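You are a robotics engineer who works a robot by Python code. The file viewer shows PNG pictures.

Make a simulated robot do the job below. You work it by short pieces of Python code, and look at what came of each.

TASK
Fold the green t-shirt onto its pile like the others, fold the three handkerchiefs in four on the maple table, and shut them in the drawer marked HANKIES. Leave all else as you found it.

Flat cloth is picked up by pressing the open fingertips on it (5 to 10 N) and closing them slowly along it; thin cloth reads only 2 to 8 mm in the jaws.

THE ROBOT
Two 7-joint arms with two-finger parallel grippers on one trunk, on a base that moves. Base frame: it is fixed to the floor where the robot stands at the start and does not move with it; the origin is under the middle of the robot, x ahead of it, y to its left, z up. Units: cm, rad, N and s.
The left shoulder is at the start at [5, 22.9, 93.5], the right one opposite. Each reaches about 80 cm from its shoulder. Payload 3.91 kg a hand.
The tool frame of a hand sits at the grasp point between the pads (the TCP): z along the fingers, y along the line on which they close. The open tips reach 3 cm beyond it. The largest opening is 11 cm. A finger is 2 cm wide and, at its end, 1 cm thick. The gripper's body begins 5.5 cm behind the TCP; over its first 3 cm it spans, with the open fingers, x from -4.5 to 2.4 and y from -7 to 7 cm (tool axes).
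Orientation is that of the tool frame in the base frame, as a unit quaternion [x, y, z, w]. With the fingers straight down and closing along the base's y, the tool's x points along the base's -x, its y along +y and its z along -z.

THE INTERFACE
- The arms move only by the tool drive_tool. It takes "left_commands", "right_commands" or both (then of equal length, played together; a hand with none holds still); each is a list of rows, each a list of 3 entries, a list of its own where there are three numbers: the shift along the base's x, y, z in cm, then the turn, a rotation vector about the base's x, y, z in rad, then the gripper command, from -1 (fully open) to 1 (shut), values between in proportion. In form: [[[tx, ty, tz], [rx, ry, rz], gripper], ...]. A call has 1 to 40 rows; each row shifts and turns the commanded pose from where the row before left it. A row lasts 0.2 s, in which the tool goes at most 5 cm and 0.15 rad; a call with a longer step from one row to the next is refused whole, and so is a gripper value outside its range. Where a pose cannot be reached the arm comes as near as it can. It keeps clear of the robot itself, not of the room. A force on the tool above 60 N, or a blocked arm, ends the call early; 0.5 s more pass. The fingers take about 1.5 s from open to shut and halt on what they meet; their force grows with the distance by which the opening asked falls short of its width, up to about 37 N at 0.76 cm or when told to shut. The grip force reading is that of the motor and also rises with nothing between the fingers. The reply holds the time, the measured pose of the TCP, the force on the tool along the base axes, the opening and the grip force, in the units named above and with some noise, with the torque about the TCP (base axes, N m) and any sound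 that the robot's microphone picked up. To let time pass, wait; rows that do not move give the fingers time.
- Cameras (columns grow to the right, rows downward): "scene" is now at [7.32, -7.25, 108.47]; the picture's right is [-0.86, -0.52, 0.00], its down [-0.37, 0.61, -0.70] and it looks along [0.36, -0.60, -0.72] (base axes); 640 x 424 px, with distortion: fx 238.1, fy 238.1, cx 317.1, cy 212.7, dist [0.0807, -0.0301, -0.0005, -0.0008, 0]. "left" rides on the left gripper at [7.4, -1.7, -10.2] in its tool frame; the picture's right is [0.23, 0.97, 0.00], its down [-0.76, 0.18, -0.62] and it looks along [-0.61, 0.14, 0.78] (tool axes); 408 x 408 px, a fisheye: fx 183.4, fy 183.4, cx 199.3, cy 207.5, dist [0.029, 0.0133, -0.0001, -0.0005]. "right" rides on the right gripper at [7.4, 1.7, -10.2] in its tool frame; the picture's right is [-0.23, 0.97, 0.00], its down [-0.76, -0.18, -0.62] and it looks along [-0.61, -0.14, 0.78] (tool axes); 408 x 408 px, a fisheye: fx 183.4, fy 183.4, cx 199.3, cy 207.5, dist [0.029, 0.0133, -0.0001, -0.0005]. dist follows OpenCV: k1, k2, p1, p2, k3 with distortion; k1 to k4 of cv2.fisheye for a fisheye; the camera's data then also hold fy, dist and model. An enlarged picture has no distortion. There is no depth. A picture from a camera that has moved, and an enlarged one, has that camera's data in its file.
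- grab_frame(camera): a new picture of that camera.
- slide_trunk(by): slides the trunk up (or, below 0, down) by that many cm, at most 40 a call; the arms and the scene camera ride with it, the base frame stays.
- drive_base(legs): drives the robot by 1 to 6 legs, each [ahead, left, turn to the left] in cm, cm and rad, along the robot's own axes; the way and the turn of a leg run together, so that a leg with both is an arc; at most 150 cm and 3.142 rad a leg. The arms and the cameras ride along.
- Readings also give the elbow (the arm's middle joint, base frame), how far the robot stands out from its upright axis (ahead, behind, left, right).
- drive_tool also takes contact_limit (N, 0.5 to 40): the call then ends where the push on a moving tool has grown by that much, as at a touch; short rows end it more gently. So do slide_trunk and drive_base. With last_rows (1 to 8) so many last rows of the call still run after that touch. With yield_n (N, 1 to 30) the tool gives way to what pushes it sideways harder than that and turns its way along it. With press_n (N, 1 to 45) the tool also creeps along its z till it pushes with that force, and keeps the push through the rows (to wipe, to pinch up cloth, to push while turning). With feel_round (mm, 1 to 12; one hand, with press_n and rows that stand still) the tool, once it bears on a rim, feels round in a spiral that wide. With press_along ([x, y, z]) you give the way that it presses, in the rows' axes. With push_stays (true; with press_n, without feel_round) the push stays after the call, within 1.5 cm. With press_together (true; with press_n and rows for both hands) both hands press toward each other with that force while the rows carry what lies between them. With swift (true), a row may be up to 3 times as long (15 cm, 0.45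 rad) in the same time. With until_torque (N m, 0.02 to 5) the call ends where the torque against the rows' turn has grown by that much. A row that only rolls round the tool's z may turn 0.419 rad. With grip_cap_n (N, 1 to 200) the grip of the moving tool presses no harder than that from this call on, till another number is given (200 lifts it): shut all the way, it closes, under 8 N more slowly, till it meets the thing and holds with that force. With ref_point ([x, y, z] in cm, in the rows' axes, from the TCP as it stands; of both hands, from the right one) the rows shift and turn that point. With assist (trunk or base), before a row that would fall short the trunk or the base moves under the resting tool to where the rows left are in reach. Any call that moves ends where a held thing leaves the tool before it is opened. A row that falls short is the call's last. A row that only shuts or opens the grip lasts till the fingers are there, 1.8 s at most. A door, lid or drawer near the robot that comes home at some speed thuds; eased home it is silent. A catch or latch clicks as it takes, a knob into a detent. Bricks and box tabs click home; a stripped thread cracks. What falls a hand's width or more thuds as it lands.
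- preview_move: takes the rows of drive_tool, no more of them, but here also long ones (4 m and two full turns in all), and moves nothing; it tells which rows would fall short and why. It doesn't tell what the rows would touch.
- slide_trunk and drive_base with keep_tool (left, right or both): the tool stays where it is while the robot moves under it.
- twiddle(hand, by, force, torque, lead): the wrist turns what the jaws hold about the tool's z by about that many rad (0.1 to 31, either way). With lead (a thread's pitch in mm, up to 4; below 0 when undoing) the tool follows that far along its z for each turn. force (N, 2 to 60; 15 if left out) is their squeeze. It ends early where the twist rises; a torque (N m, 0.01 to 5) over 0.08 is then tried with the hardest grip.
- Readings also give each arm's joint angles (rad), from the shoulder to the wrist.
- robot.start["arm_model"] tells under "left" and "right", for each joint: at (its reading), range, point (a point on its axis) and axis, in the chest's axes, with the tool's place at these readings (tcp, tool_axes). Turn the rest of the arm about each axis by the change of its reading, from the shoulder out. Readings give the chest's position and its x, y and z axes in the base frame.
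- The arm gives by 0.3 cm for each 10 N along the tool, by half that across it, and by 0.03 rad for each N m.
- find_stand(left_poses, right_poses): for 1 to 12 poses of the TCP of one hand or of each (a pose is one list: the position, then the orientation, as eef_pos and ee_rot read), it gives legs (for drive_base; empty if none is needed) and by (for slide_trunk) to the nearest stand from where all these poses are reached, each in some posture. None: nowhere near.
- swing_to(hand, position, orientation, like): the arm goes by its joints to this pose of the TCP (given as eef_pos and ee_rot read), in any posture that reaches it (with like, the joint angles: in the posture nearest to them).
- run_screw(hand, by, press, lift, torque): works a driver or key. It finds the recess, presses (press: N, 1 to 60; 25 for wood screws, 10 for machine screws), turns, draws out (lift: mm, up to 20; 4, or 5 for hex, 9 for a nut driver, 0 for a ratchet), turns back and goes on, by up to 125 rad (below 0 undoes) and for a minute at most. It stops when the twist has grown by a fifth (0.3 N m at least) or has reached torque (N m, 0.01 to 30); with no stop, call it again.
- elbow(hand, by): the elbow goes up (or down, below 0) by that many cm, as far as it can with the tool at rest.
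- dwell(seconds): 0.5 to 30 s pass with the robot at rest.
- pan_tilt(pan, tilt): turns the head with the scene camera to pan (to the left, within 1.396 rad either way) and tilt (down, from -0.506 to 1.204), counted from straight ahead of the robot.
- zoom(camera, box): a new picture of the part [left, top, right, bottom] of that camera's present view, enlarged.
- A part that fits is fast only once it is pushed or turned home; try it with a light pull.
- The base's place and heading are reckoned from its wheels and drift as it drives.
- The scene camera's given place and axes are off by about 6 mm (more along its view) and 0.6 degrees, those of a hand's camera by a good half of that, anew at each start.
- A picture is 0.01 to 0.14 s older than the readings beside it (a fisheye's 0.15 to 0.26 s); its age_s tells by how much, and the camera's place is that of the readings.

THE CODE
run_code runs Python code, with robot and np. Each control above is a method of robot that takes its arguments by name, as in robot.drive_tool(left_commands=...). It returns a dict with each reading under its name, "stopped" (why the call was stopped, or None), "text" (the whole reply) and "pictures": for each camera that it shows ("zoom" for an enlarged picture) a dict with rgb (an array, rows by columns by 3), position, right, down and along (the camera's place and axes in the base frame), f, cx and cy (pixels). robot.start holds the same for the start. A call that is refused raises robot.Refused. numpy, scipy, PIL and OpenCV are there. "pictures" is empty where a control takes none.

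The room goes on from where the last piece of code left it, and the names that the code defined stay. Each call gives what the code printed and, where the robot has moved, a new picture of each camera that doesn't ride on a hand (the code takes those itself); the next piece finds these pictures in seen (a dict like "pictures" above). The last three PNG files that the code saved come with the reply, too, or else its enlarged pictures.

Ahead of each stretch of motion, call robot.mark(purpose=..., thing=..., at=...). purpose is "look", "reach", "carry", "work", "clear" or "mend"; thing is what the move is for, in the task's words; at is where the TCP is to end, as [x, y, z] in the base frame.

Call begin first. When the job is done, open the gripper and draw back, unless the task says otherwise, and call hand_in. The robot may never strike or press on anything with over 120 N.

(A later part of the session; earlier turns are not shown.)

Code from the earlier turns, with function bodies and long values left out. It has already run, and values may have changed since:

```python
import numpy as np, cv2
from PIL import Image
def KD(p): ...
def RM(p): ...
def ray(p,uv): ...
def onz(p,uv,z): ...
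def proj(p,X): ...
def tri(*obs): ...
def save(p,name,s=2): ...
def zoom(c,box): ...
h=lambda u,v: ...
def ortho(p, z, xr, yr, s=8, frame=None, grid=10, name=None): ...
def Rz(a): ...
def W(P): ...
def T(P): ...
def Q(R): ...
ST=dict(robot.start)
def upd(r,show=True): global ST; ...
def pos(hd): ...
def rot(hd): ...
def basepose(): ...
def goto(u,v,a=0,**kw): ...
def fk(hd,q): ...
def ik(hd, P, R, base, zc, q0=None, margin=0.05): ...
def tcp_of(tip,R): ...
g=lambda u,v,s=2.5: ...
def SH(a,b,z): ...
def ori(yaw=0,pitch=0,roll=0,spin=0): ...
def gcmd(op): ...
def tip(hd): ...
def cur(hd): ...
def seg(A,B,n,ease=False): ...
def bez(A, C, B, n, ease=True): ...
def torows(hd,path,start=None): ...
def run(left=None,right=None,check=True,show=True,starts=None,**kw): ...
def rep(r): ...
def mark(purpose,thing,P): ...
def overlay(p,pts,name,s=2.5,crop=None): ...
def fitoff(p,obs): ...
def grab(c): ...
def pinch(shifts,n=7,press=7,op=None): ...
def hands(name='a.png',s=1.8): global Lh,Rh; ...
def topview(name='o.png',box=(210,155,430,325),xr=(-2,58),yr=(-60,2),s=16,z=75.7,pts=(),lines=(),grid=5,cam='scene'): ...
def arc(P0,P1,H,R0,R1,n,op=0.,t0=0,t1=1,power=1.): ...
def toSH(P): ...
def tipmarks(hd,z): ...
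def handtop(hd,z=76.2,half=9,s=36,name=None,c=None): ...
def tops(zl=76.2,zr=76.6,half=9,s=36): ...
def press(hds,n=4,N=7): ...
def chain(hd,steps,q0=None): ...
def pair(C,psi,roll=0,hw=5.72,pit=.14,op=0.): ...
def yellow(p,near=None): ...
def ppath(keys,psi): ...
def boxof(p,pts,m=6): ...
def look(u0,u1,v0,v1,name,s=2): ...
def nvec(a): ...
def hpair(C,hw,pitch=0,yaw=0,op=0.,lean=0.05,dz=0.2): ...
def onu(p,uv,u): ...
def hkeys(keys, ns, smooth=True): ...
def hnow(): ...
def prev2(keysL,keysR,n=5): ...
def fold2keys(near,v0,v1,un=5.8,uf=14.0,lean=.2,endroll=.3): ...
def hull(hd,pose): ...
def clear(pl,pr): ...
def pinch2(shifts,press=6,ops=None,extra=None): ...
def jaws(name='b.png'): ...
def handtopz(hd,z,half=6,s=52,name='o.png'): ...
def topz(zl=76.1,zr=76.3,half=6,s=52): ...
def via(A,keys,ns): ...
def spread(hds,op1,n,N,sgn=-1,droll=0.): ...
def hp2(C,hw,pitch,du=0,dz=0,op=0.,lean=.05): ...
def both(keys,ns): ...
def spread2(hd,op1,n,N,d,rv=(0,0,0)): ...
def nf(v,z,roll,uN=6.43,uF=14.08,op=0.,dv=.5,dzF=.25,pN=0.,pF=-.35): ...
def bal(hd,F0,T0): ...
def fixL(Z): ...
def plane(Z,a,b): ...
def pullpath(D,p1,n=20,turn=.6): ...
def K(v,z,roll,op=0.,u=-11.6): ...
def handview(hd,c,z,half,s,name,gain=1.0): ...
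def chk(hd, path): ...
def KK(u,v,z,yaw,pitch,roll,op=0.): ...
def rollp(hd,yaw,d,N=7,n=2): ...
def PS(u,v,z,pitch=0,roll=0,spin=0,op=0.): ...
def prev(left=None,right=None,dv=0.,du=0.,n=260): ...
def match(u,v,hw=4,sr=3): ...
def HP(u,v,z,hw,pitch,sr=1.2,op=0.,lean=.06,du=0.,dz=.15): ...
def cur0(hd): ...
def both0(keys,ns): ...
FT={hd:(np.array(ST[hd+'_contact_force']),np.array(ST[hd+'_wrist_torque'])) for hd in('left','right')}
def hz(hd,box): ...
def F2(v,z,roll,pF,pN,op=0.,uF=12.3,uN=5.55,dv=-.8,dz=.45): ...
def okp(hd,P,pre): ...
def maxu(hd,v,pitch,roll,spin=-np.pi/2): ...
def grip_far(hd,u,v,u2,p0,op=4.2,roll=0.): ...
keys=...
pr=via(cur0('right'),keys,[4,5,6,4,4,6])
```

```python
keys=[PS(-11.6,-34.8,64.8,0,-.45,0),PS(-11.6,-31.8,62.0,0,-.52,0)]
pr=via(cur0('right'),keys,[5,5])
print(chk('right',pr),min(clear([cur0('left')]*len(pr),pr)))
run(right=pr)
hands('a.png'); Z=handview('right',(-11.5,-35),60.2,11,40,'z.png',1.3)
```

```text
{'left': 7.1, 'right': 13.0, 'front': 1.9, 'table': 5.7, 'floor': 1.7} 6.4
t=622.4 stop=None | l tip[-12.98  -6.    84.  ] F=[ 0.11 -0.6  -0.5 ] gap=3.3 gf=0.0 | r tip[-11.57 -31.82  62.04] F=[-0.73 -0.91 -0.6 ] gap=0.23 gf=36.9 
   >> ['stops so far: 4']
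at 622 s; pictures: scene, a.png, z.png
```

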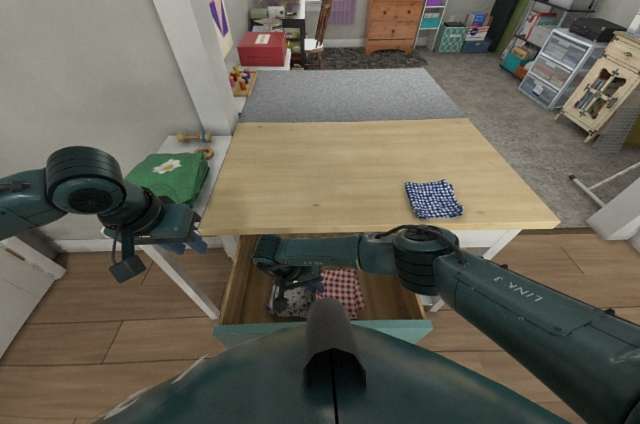

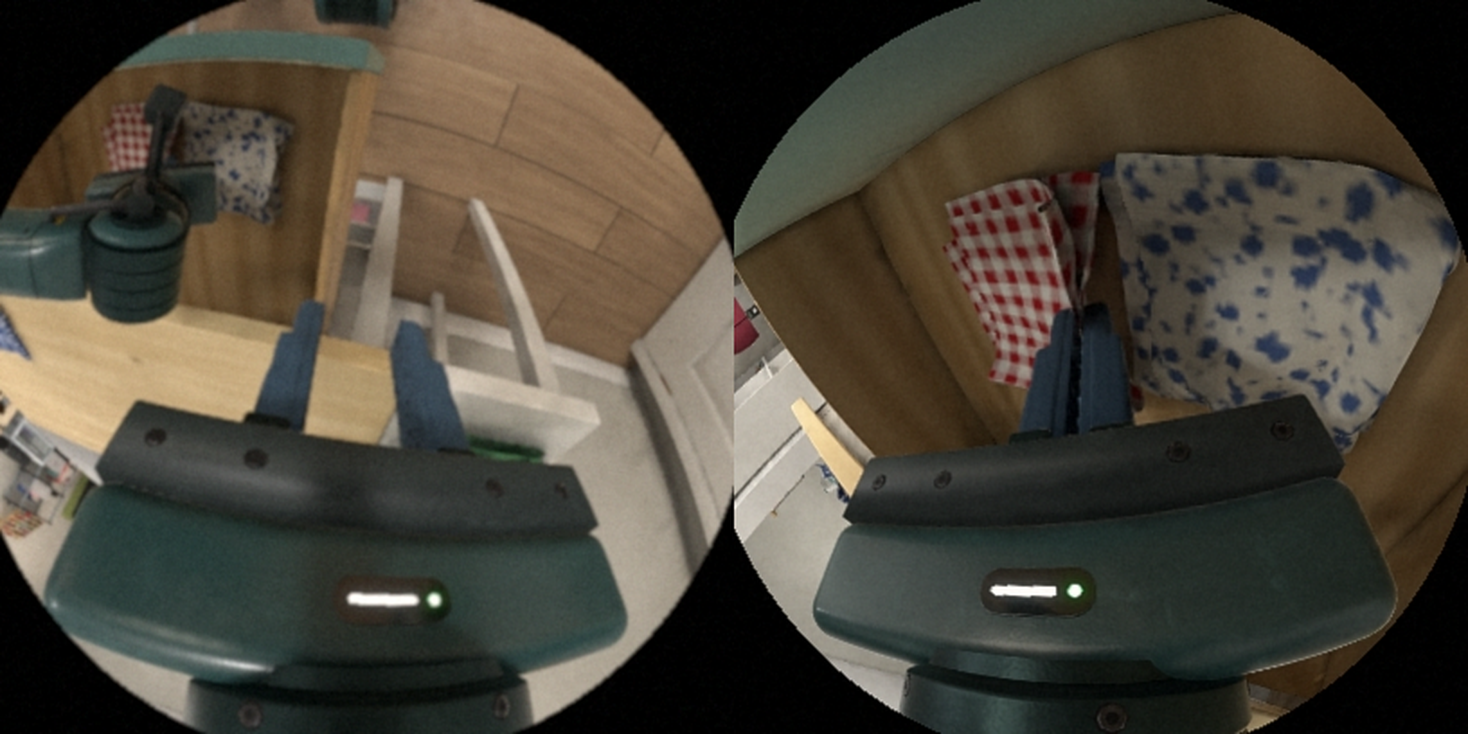

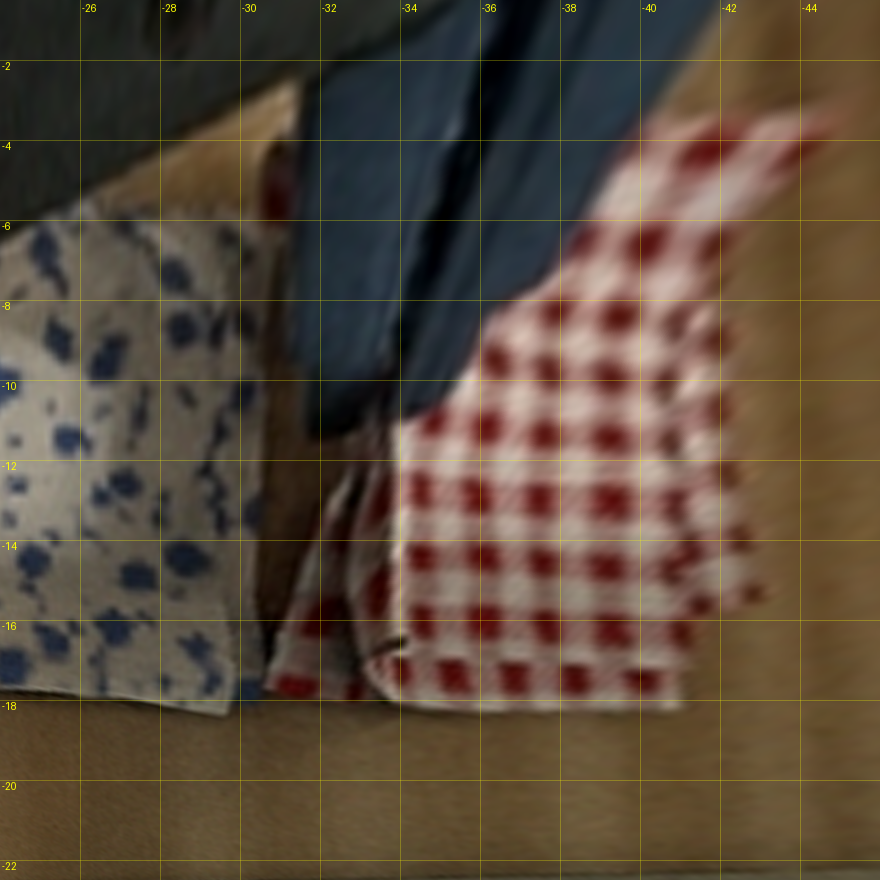

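```python
keys=[PS(-11.6,-31.0,62.3,0,-.5,0,1.6),PS(-11.6,-28.7,63.2,0,-.42,0,3.0),PS(-11.6,-27.2,66,0,-.25,0,3.2),PS(-11.6,-31,75,0,-.1,-.1,3.6),PS(-7,-42,83,.05,0,-.6,4.2)]
pr=via(cur0('right'),keys,[3,3,3,4,5])
print(chk('right',pr),min(clear([cur0('left')]*len(pr),pr)))
mark('clear','red handkerchief',pr[-1][0])
run(right=pr)
PR=PS(13.0,-63.3,80.2,.03,0,-np.pi/2,4.4)
mark('reach','blue handkerchief',PR[0])
run(right=via(cur0('right'),[PS(7,-58,84,.05,0,-1.35,4.4),PR],[7,5]))
Z=topview('d.png',box=(240,245,420,335),xr=(-24,0),yr=(-55,-10),s=24,z=60,grid=5)
Image.fromarray(handtopz('right',76.5,8,50)).save('o.png'); save(zoom('right',[100,60,270,230]),'z.png',2)
```

```text
{'left': 5.6, 'right': 13.7, 'front': 1.9, 'table': 5.6, 'floor': 1.7} 5.1
t=626.5 stop=None | l tip[-12.98  -5.98  83.98] F=[ 0.21 -0.56 -0.5 ] gap=3.3 gf=0.2 | r tip[ -6.93 -42.    83.03] F=[0.14 0.79 0.4 ] gap=4.03 gf=0.0 
   >> ['stops so far: 4']
t=629.5 stop=None | l tip[-12.98  -6.    84.  ] F=[ 0.17 -0.47 -0.4 ] gap=3.3 gf=0.1 | r tip[ 13.   -63.25  80.21] F=[-0.11  0.6   0.4 ] gap=4.32 gf=0.1 
   >> ['stops so far: 4']
at 630 s; pictures: scene, d.png, o.png, z.png
```

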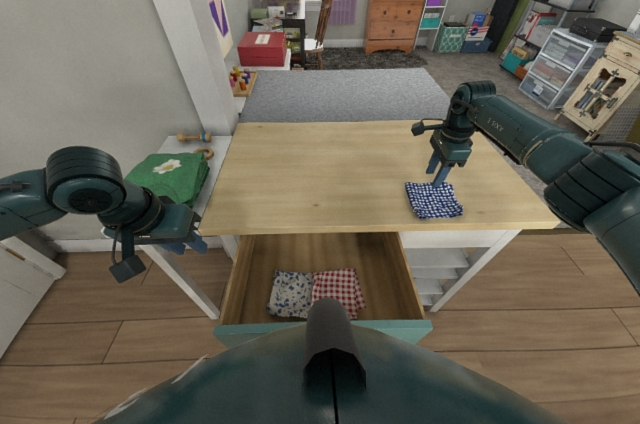

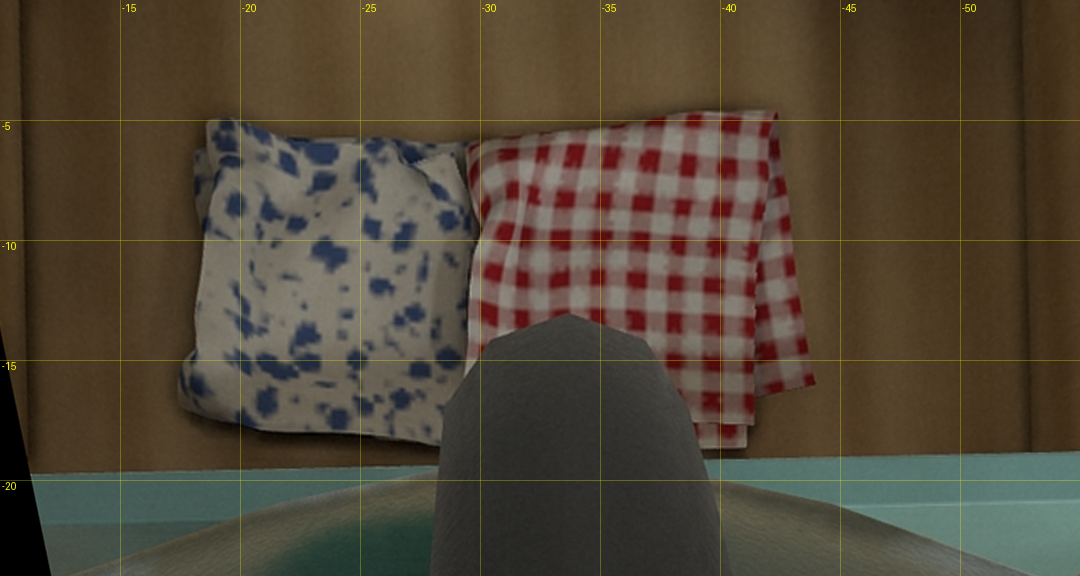

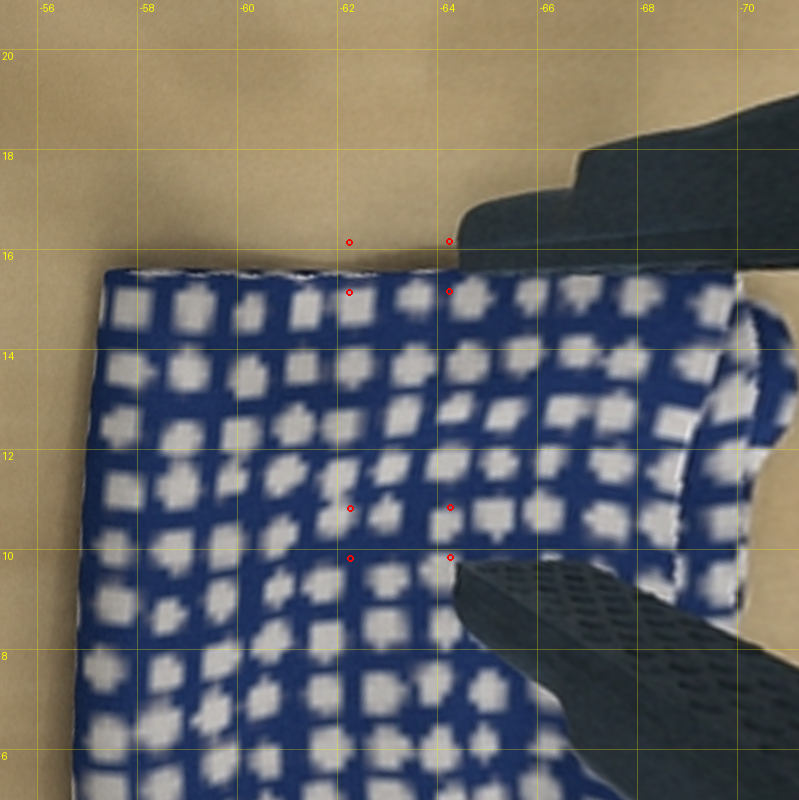

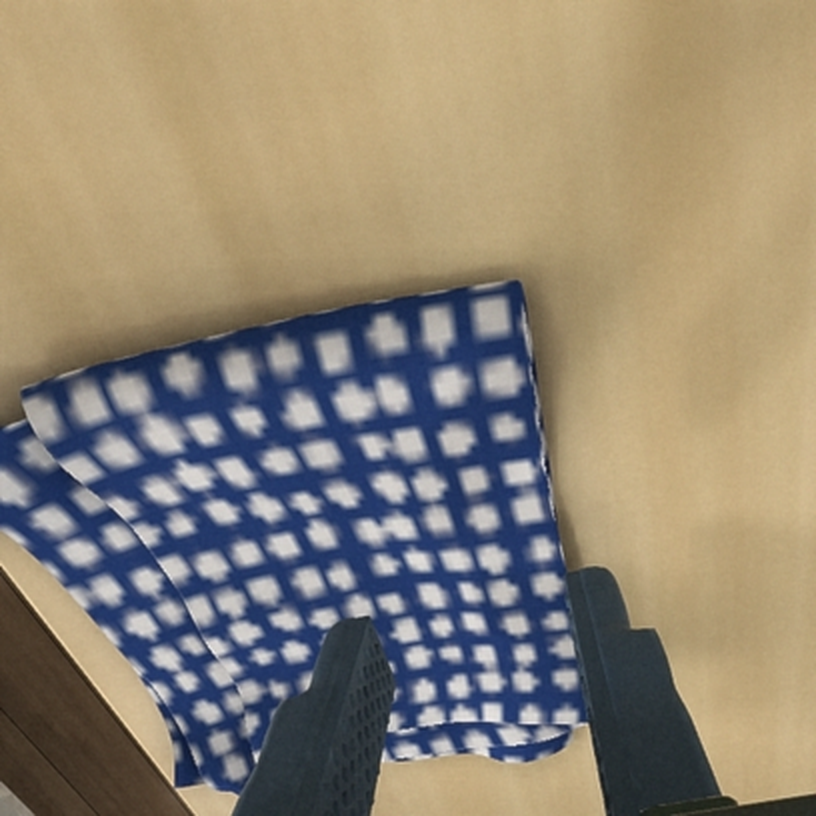

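```python
print(prev(None,[PS(14.5,-63.5,78,.08,0,-np.pi/2),PS(14.5,-63.5,76.2,.08,0,-np.pi/2),PS(11.8,-63.5,76,-.055,0,-np.pi/2)]))
mark('reach','blue handkerchief',(11.8,-63.5,76.3))
run(right=[PS(13.8,-63.4,79.6,.06,0,-np.pi/2,4.3)],show=False) if False else None
def grip_far2(hd,u,v,u2,p0,op=4.2,roll=0.):
    P=PS(u,v,77.45,p0,roll,-np.pi/2,op)
    run(**{hd:via(cur0(hd),[PS(u,v,79,p0,roll,-np.pi/2,op),P],[3,2])+[P,P]},show=False)
    FT[hd]=(np.array(ST[hd+'_contact_force']),np.array(ST[hd+'_wrist_torque']))
    press([hd],6,4); print(tip(hd),bal(hd,*FT[hd]))
    t0=tip(hd); n=max(3,int(abs(u-u2)*2.2))
    run(**{hd:seg(cur0(hd),PS(u2,v,t0[2]-.2,-.055,roll,-np.pi/2,op),n,True)},press_n=4,press_along=[0,0,-1],show=False)
    press([hd],3,7); print(tip(hd),bal(hd,*FT[hd]))
grip_far2('right',14.5,-63.5,11.8,.08)
Image.fromarray(handtopz('right',76.4,8,50)).save('o.png'); save(zoom('scene',[390,160,480,230]),'z.png',1.8)
```

```text
every row is in reach
t=632.4 stop=None | l tip[-13.    -5.99  84.01] F=[ 0.24 -0.66 -0.6 ] gap=3.3 gf=0.1 | r tip[ 14.5  -63.59  76.8 ] F=[ 0.13 -0.06  4.2 ] gap=4.32 gf=0.1 
   >> ['stops so far: 4']
[ 14.5  -63.59  76.8 ] (4.0, array([-3.02,  2.02]))
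t=634.6 stop=None | l tip[-13.03  -5.98  84.02] F=[ 0.15 -0.69 -0.4 ] gap=3.3 gf=0.1 | r tip[ 11.9  -63.4   76.49] F=[-0.22  0.03  7.8 ] gap=4.32 gf=0.1 
   >> ['stops so far: 4']
[ 11.9  -63.4   76.49] (7.6, array([3.26, 0.69]))
at 635 s; pictures: scene, o.png, z.png
```

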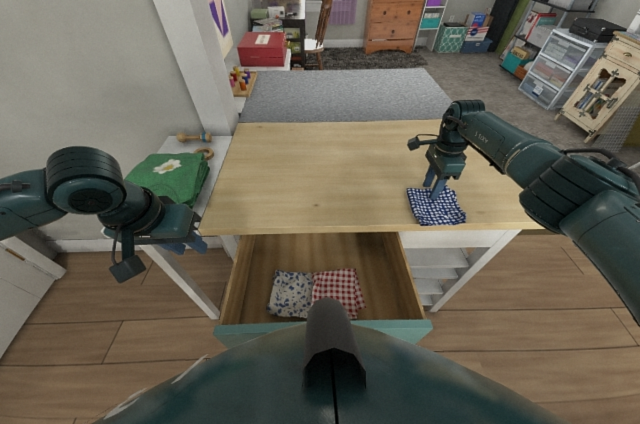

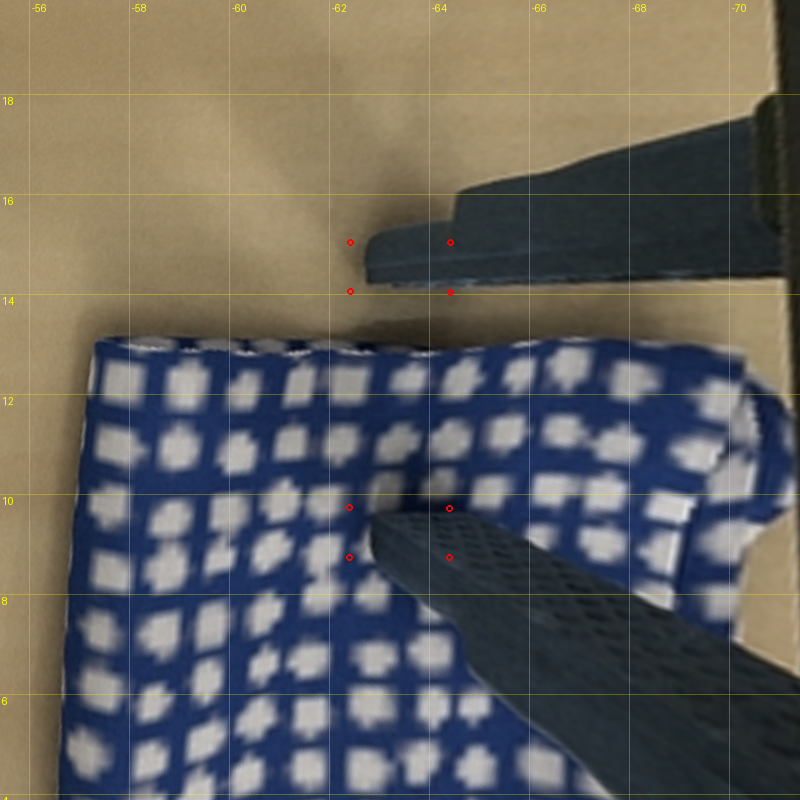

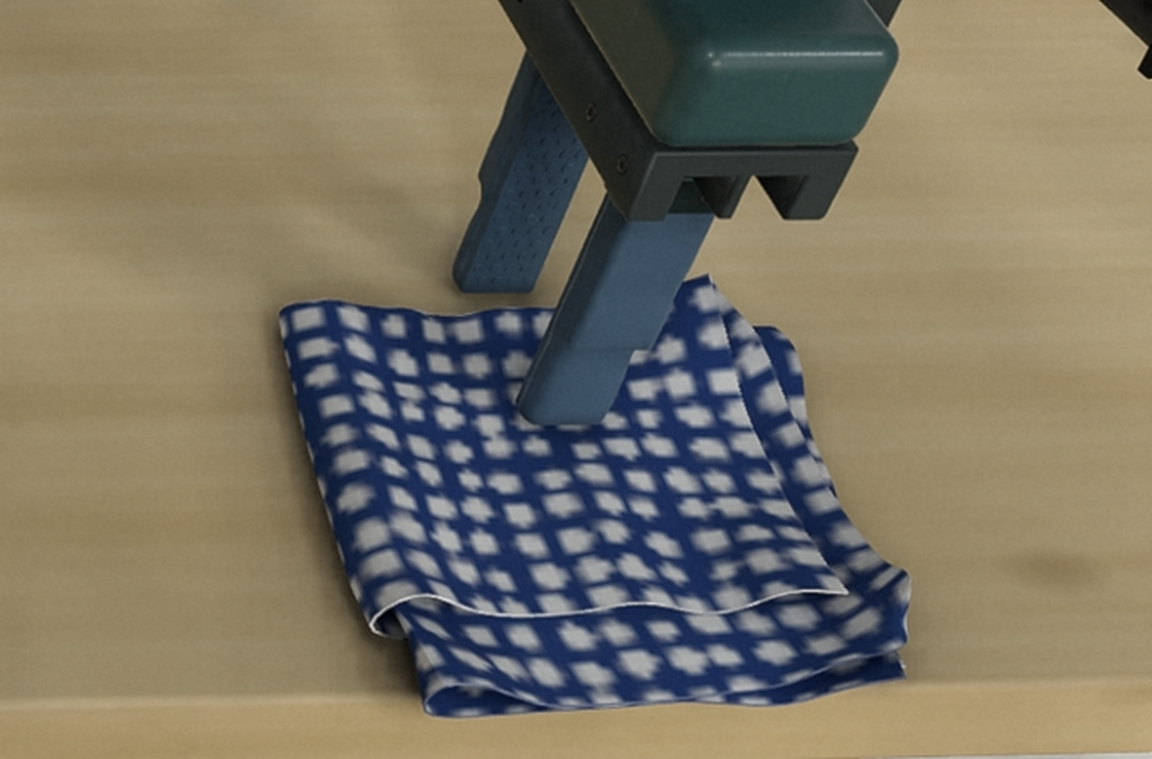

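```python
rollp('right',-np.pi/2,.018); print(bal('right',*FT['right']))
pinch({'right':(-2.0,0,0)},7,7); print(tip('right'),bal('right',*FT['right']))
if ST['right_finger_gap']>.2:
    A=cur0('right')
    pr=via(A,[(A[0]+[0,0,.5],A[1],0.),PS(A[0][0]-.8,-63.4,80.2,-.03,0,-np.pi/2),PS(A[0][0]-4.2,-63,85.5,0,0,-np.pi/2)],[3,3,4])
    mark('carry','blue handkerchief',(-11.6,-40,62.5))
    run(right=pr)
    save(zoom('right',[120,80,240,200]),'r.png',2); save(zoom('scene',[390,150,490,230]),'z.png',1.8)
```

```text
(6.6, array([0.13, 1.06]))
t=637.5 stop=None | l tip[-13.01  -5.97  84.01] F=[ 0.21 -0.88 -0.4 ] gap=3.3 gf=0.0 | r tip[  9.92 -63.36  76.49] F=[1.95 0.5  7.5 ] gap=0.82 gf=14.4 
   >> ['stops so far: 4']
[  9.92 -63.36  76.49] (7.3, array([-0.6 ,  0.14]))
t=640.1 stop=None | l tip[-12.98  -5.99  84.  ] F=[ 0.15 -0.69 -0.4 ] gap=3.3 gf=0.0 | r tip[  5.59 -63.11  85.15] F=[0.05 0.44 0.1 ] gap=0.82 gf=13.3 
   >> ['stops so far: 4']
at 640 s; pictures: scene, r.png, z.png
```

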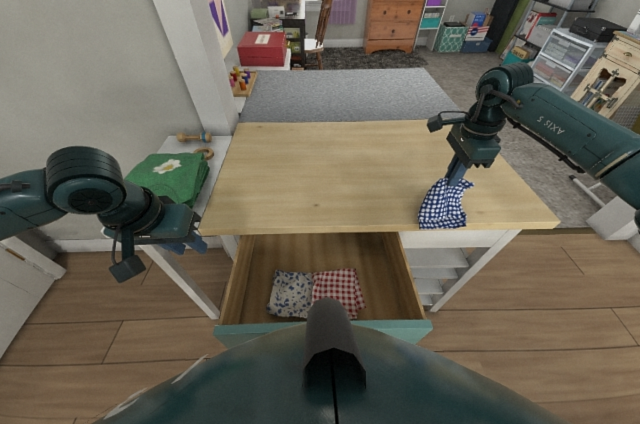

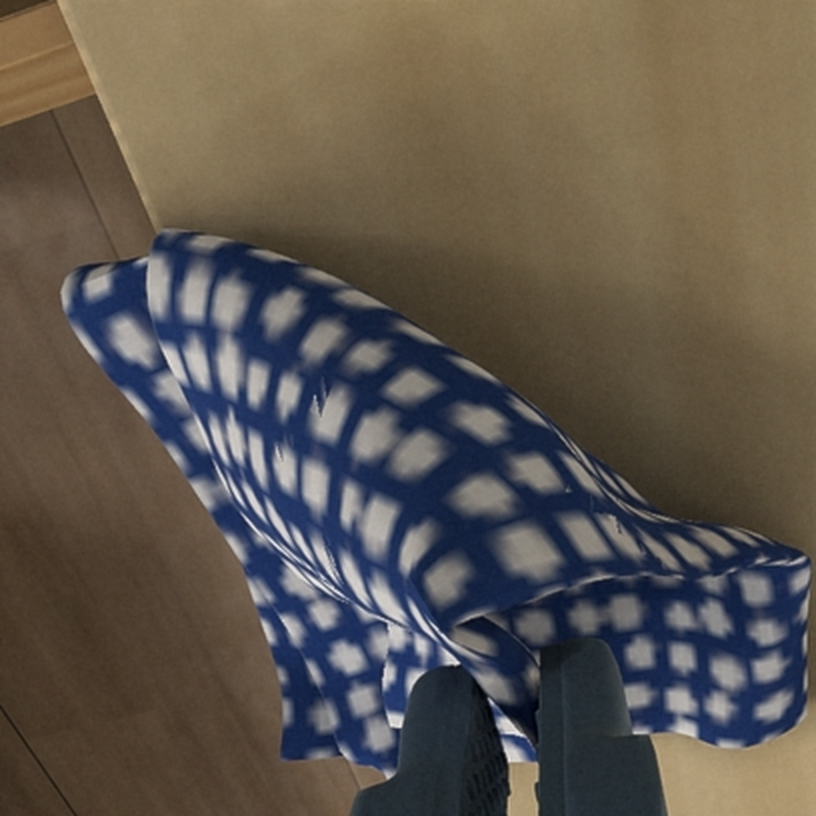

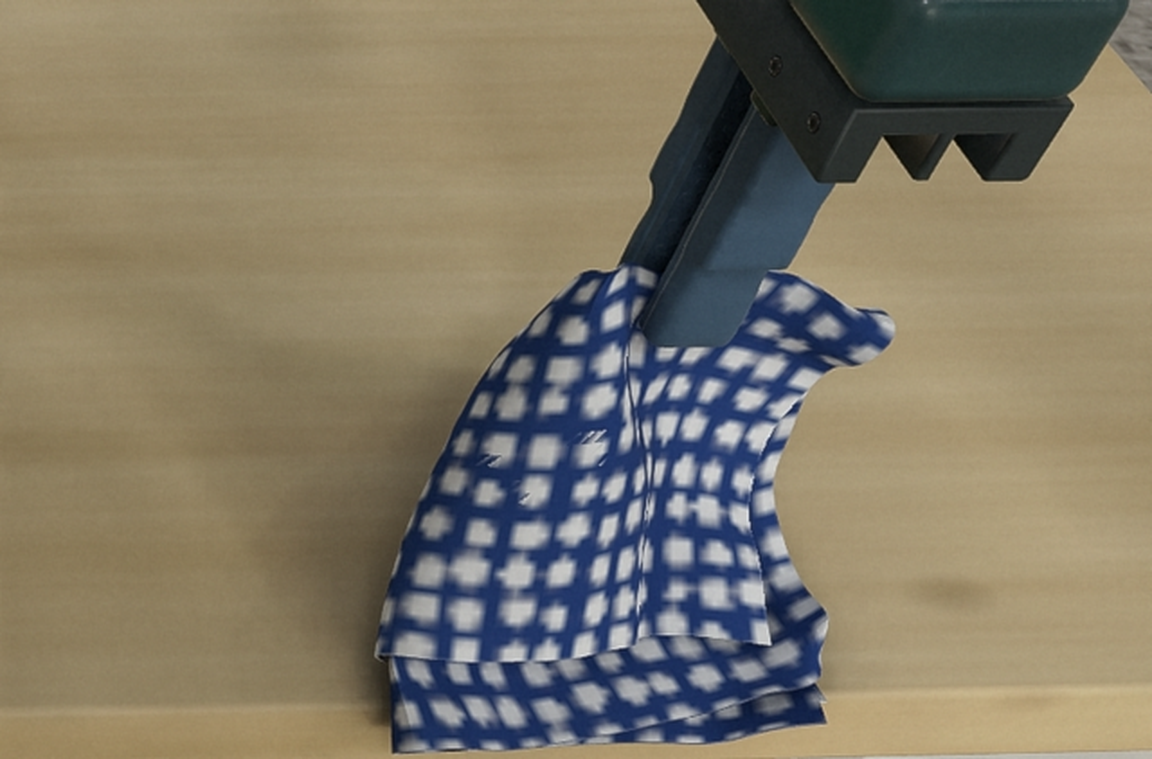

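```python
mark('mend','blue handkerchief',(10.3,-63.4,77.2))
pr=via(cur0('right'),[PS(9.0,-63.3,81,0,0,-np.pi/2),PS(10.5,-63.4,77.6,0,0,-np.pi/2)],[5,5])
run(right=pr)
Image.fromarray(handtopz('right',76.4,8,50)).save('o.png'); save(zoom('right',[110,70,250,210]),'r.png',2); save(zoom('scene',[390,160,480,230]),'z.png',1.8)
```

```text
t=642.6 stop=None | l tip[-12.99  -5.99  84.  ] F=[-0.01 -0.85 -0.3 ] gap=3.3 gf=0.0 | r tip[ 10.5  -63.35  77.59] F=[-0.05  0.73  0.2 ] gap=0.82 gf=12.8 
   >> ['stops so far: 4']
at 643 s; pictures: scene, o.png, r.png, z.png
```

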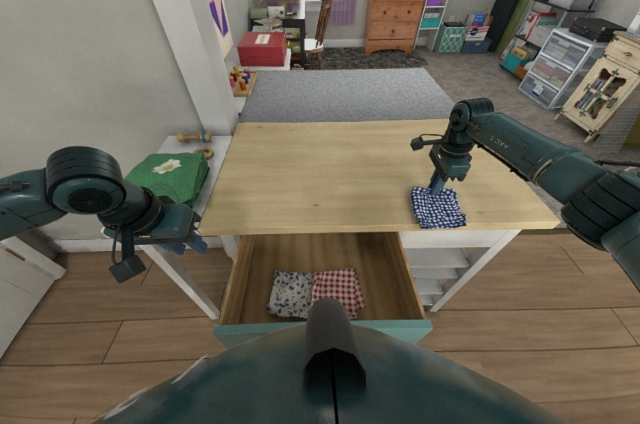

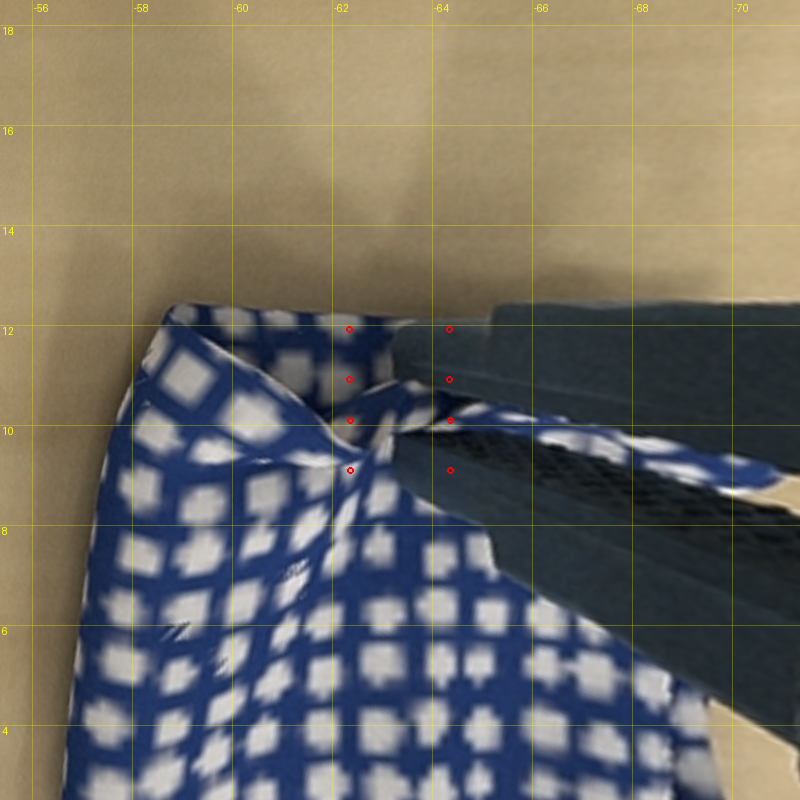

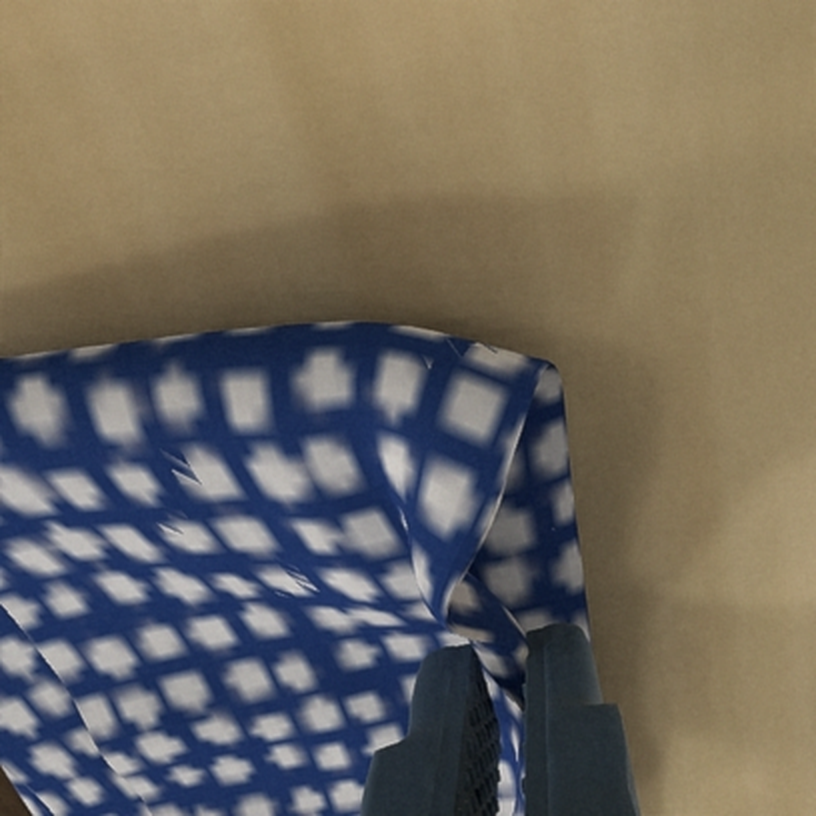

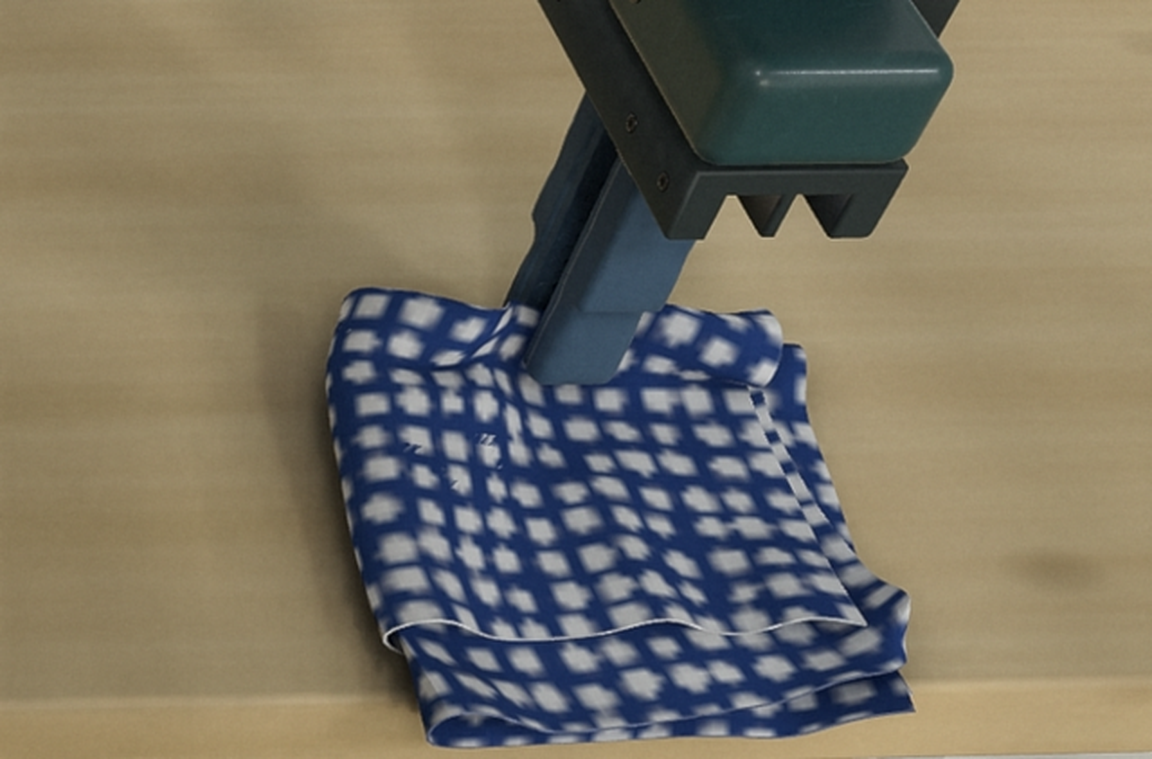

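```python
P=PS(11.6,-63.6,77.5,-.075,0,-np.pi/2,4.6)
pr=via(cur0('right'),[PS(10.9,-63.5,77.7,-.03,0,-np.pi/2,2.2),P],[3,3])+[P,P]
run(right=pr,show=False)
FT['right']=(np.array(ST['right_contact_force']),np.array(ST['right_wrist_torque']))
Image.fromarray(handtopz('right',76.4,8,50)).save('o.png'); save(zoom('right',[110,70,250,210]),'r.png',2); save(zoom('scene',[390,160,480,230]),'z.png',1.8)
```

```text
at 644 s; pictures: scene, o.png, r.png, z.png
```

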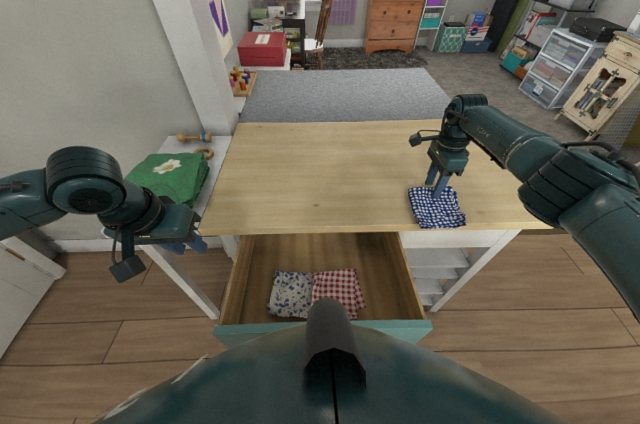

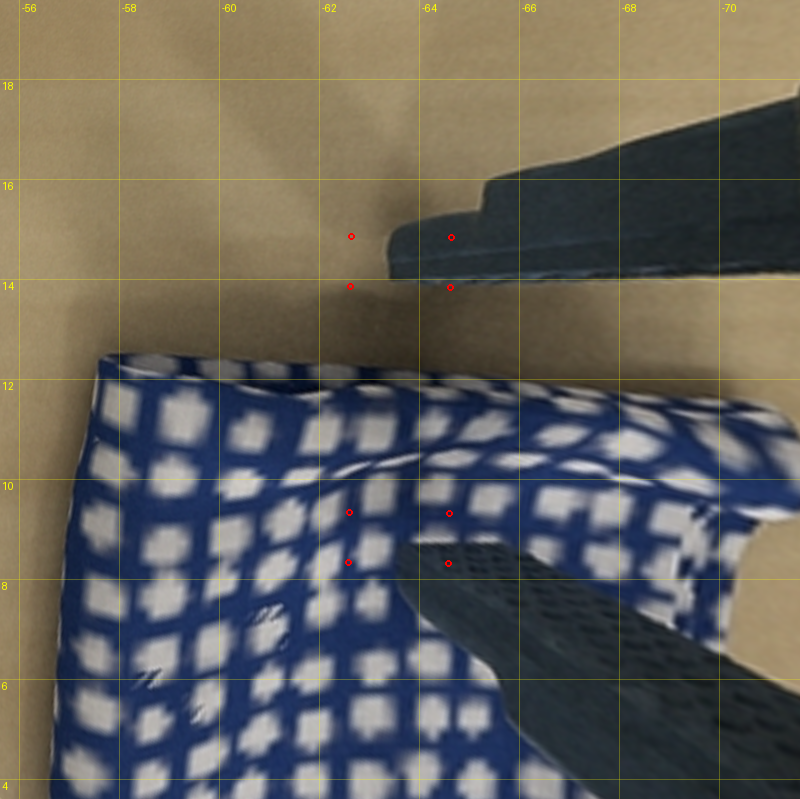

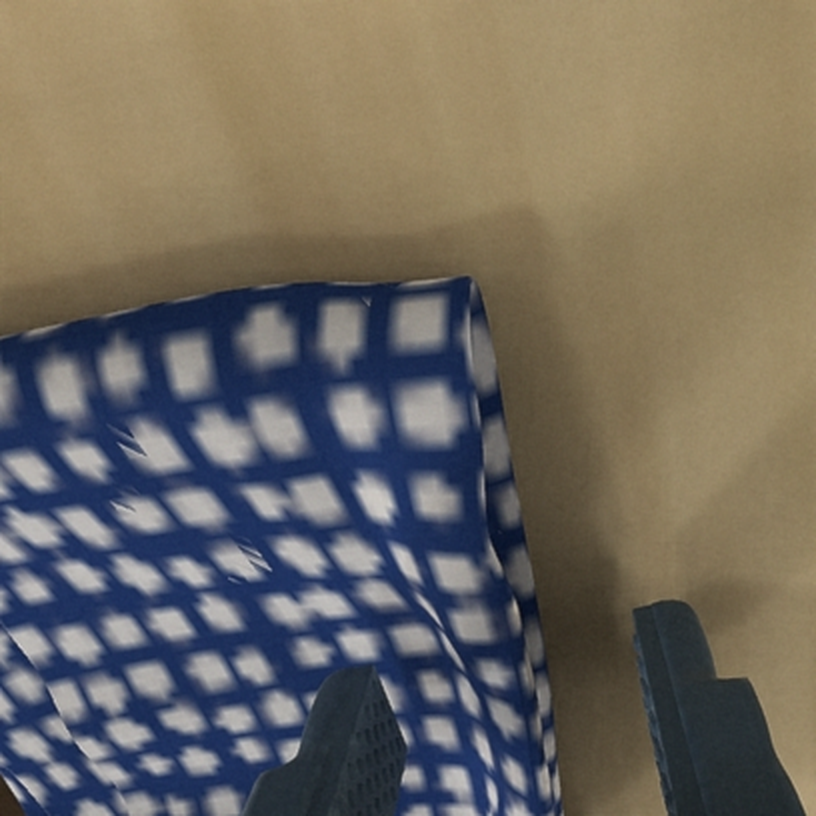

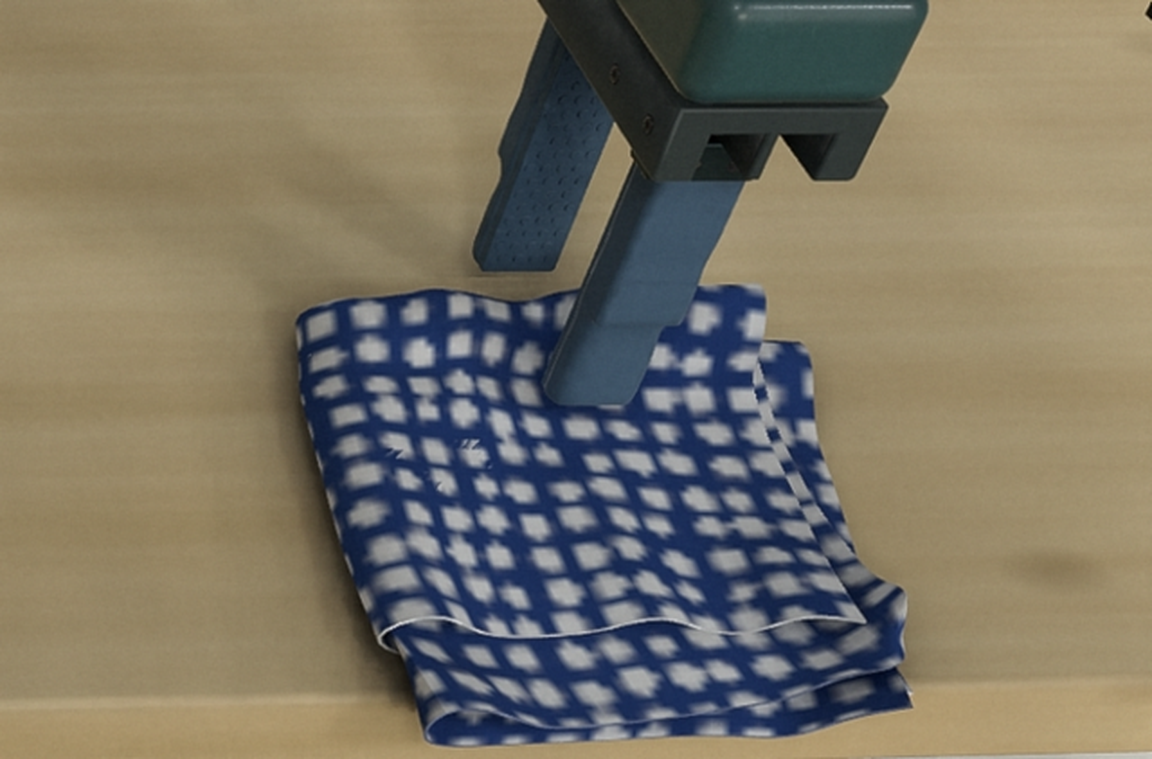

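```python
P=PS(11.0,-63.5,77.2,-.075,0,-np.pi/2,4.2)
run(right=seg(cur0('right'),P,2),show=False)
press(['right'],5,7); print(tip('right'),bal('right',*FT['right']))
pinch({'right':(-2.0,0,0)},8,7); print(tip('right'),bal('right',*FT['right']))
Image.fromarray(handtopz('right',76.4,8,50)).save('o.png'); save(zoom('right',[110,70,250,210]),'r.png',2); save(zoom('scene',[390,160,480,230]),'z.png',1.8)
```

```text
t=646.5 stop=None | l tip[-13.03  -5.99  83.99] F=[ 0.09 -0.82 -0.6 ] gap=3.3 gf=0.0 | r tip[ 11.09 -63.55  76.58] F=[-1.51 -0.23  7.2 ] gap=4.16 gf=0.0 
   >> ['stops so far: 4']
[ 11.09 -63.55  76.58] (6.9, array([2.21, 0.66]))
t=648.6 stop=None | l tip[-13.01  -5.97  84.  ] F=[ 0.15 -0.69 -0.5 ] gap=3.3 gf=0.1 | r tip[  9.19 -63.43  76.47] F=[1.35 0.39 7.5 ] gap=0.2 gf=36.6 
   >> ['stops so far: 4']
[  9.19 -63.43  76.47] (7.2, array([-1.34,  0.59]))
at 649 s; pictures: scene, o.png, r.png, z.png
```

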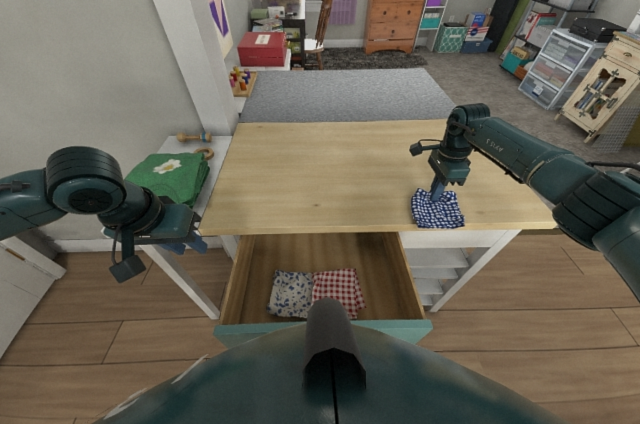

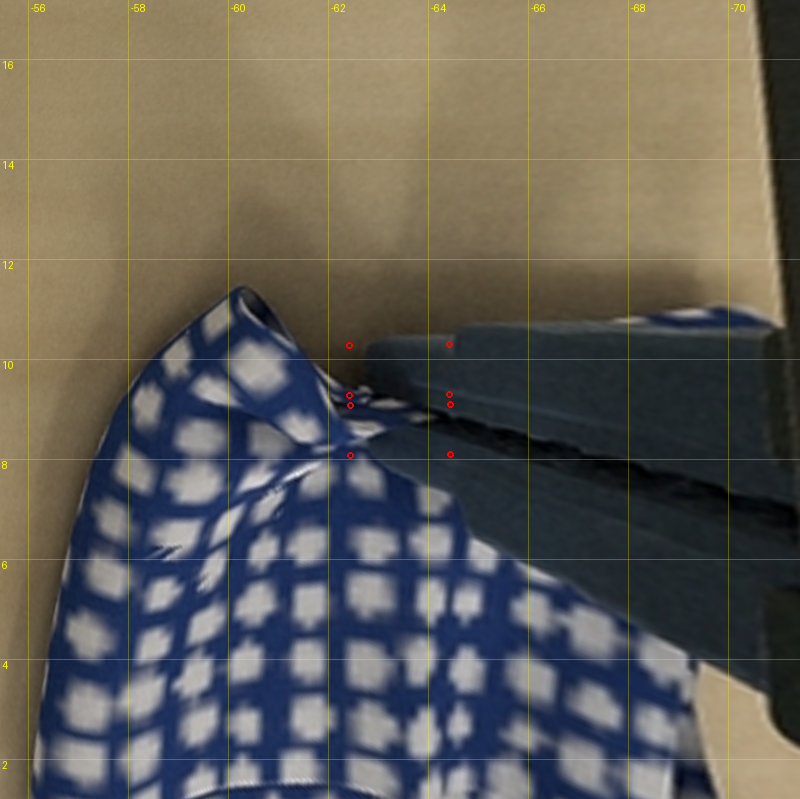

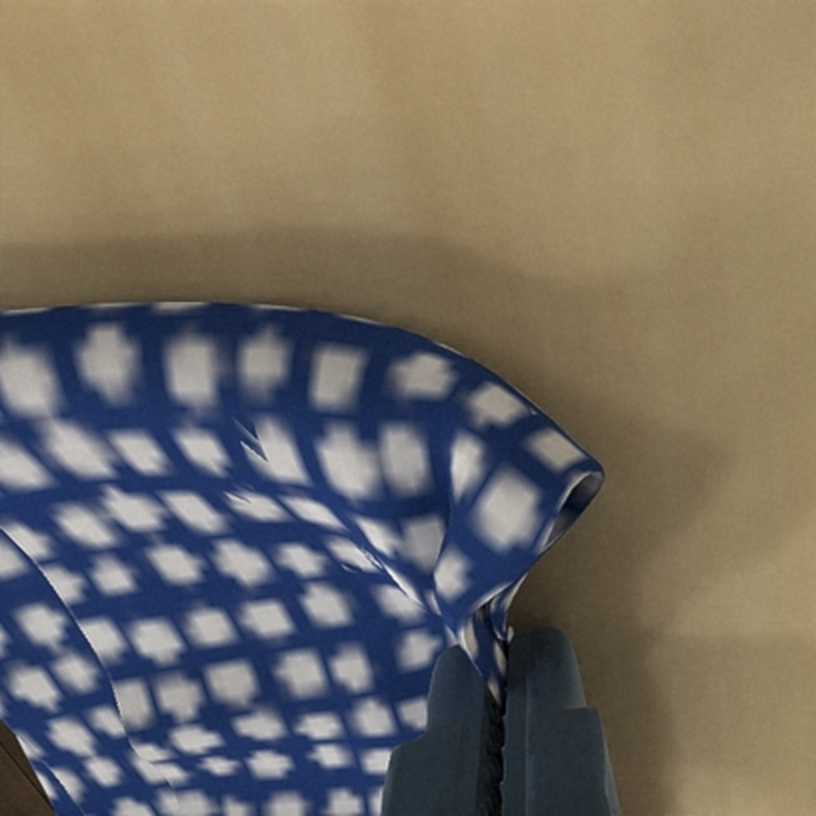

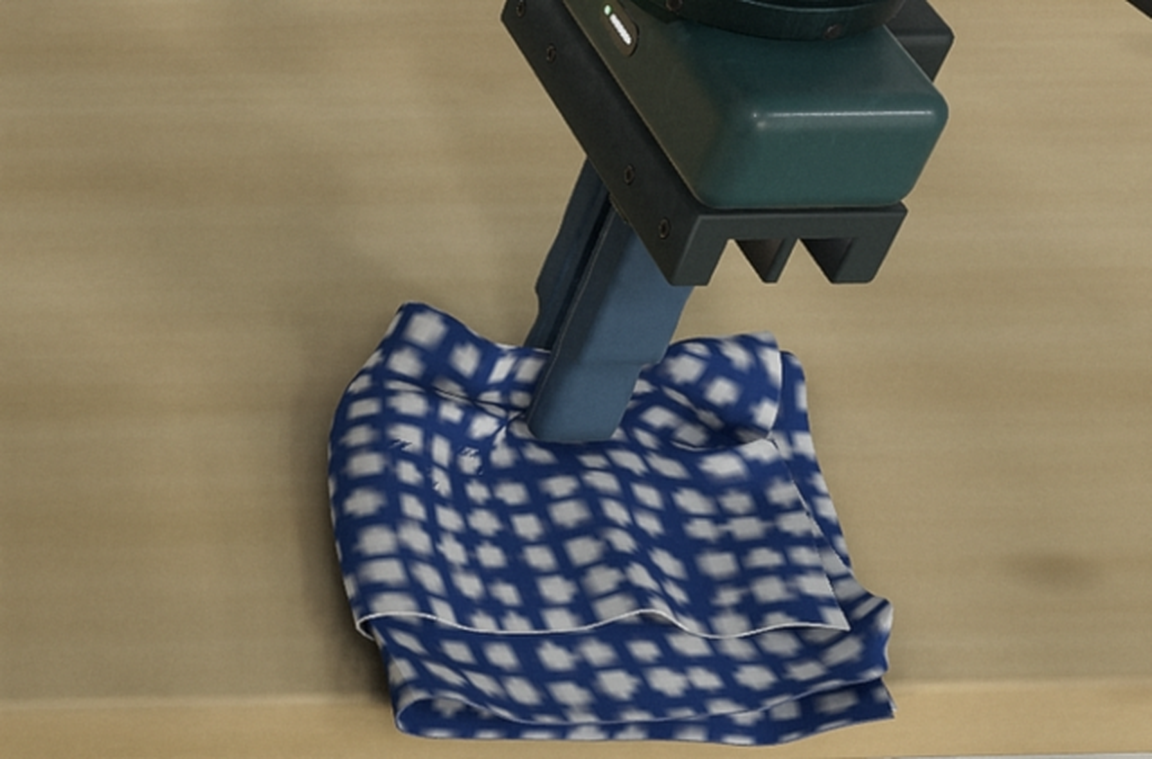

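```python
A=cur0('right')
mark('carry','blue handkerchief',(-11.6,-40,62.5))
run(right=via(A,[(A[0]+[0,0,.5],A[1],0.),PS(8.2,-63.4,81,-.03,0,-np.pi/2)],[2,4]))
save(zoom('right',[110,80,250,220]),'r.png',2); save(zoom('scene',[390,150,490,230]),'z.png',1.8)
```

```text
t=650.4 stop=None | l tip[-12.99  -5.99  84.  ] F=[ 0.09 -0.82 -0.6 ] gap=3.3 gf=0.0 | r tip[  8.   -63.45  80.64] F=[-0.33  0.62  0.2 ] gap=0.2 gf=37.2 
   >> ['stops so far: 4']
at 650 s; pictures: scene, r.png, z.png
```

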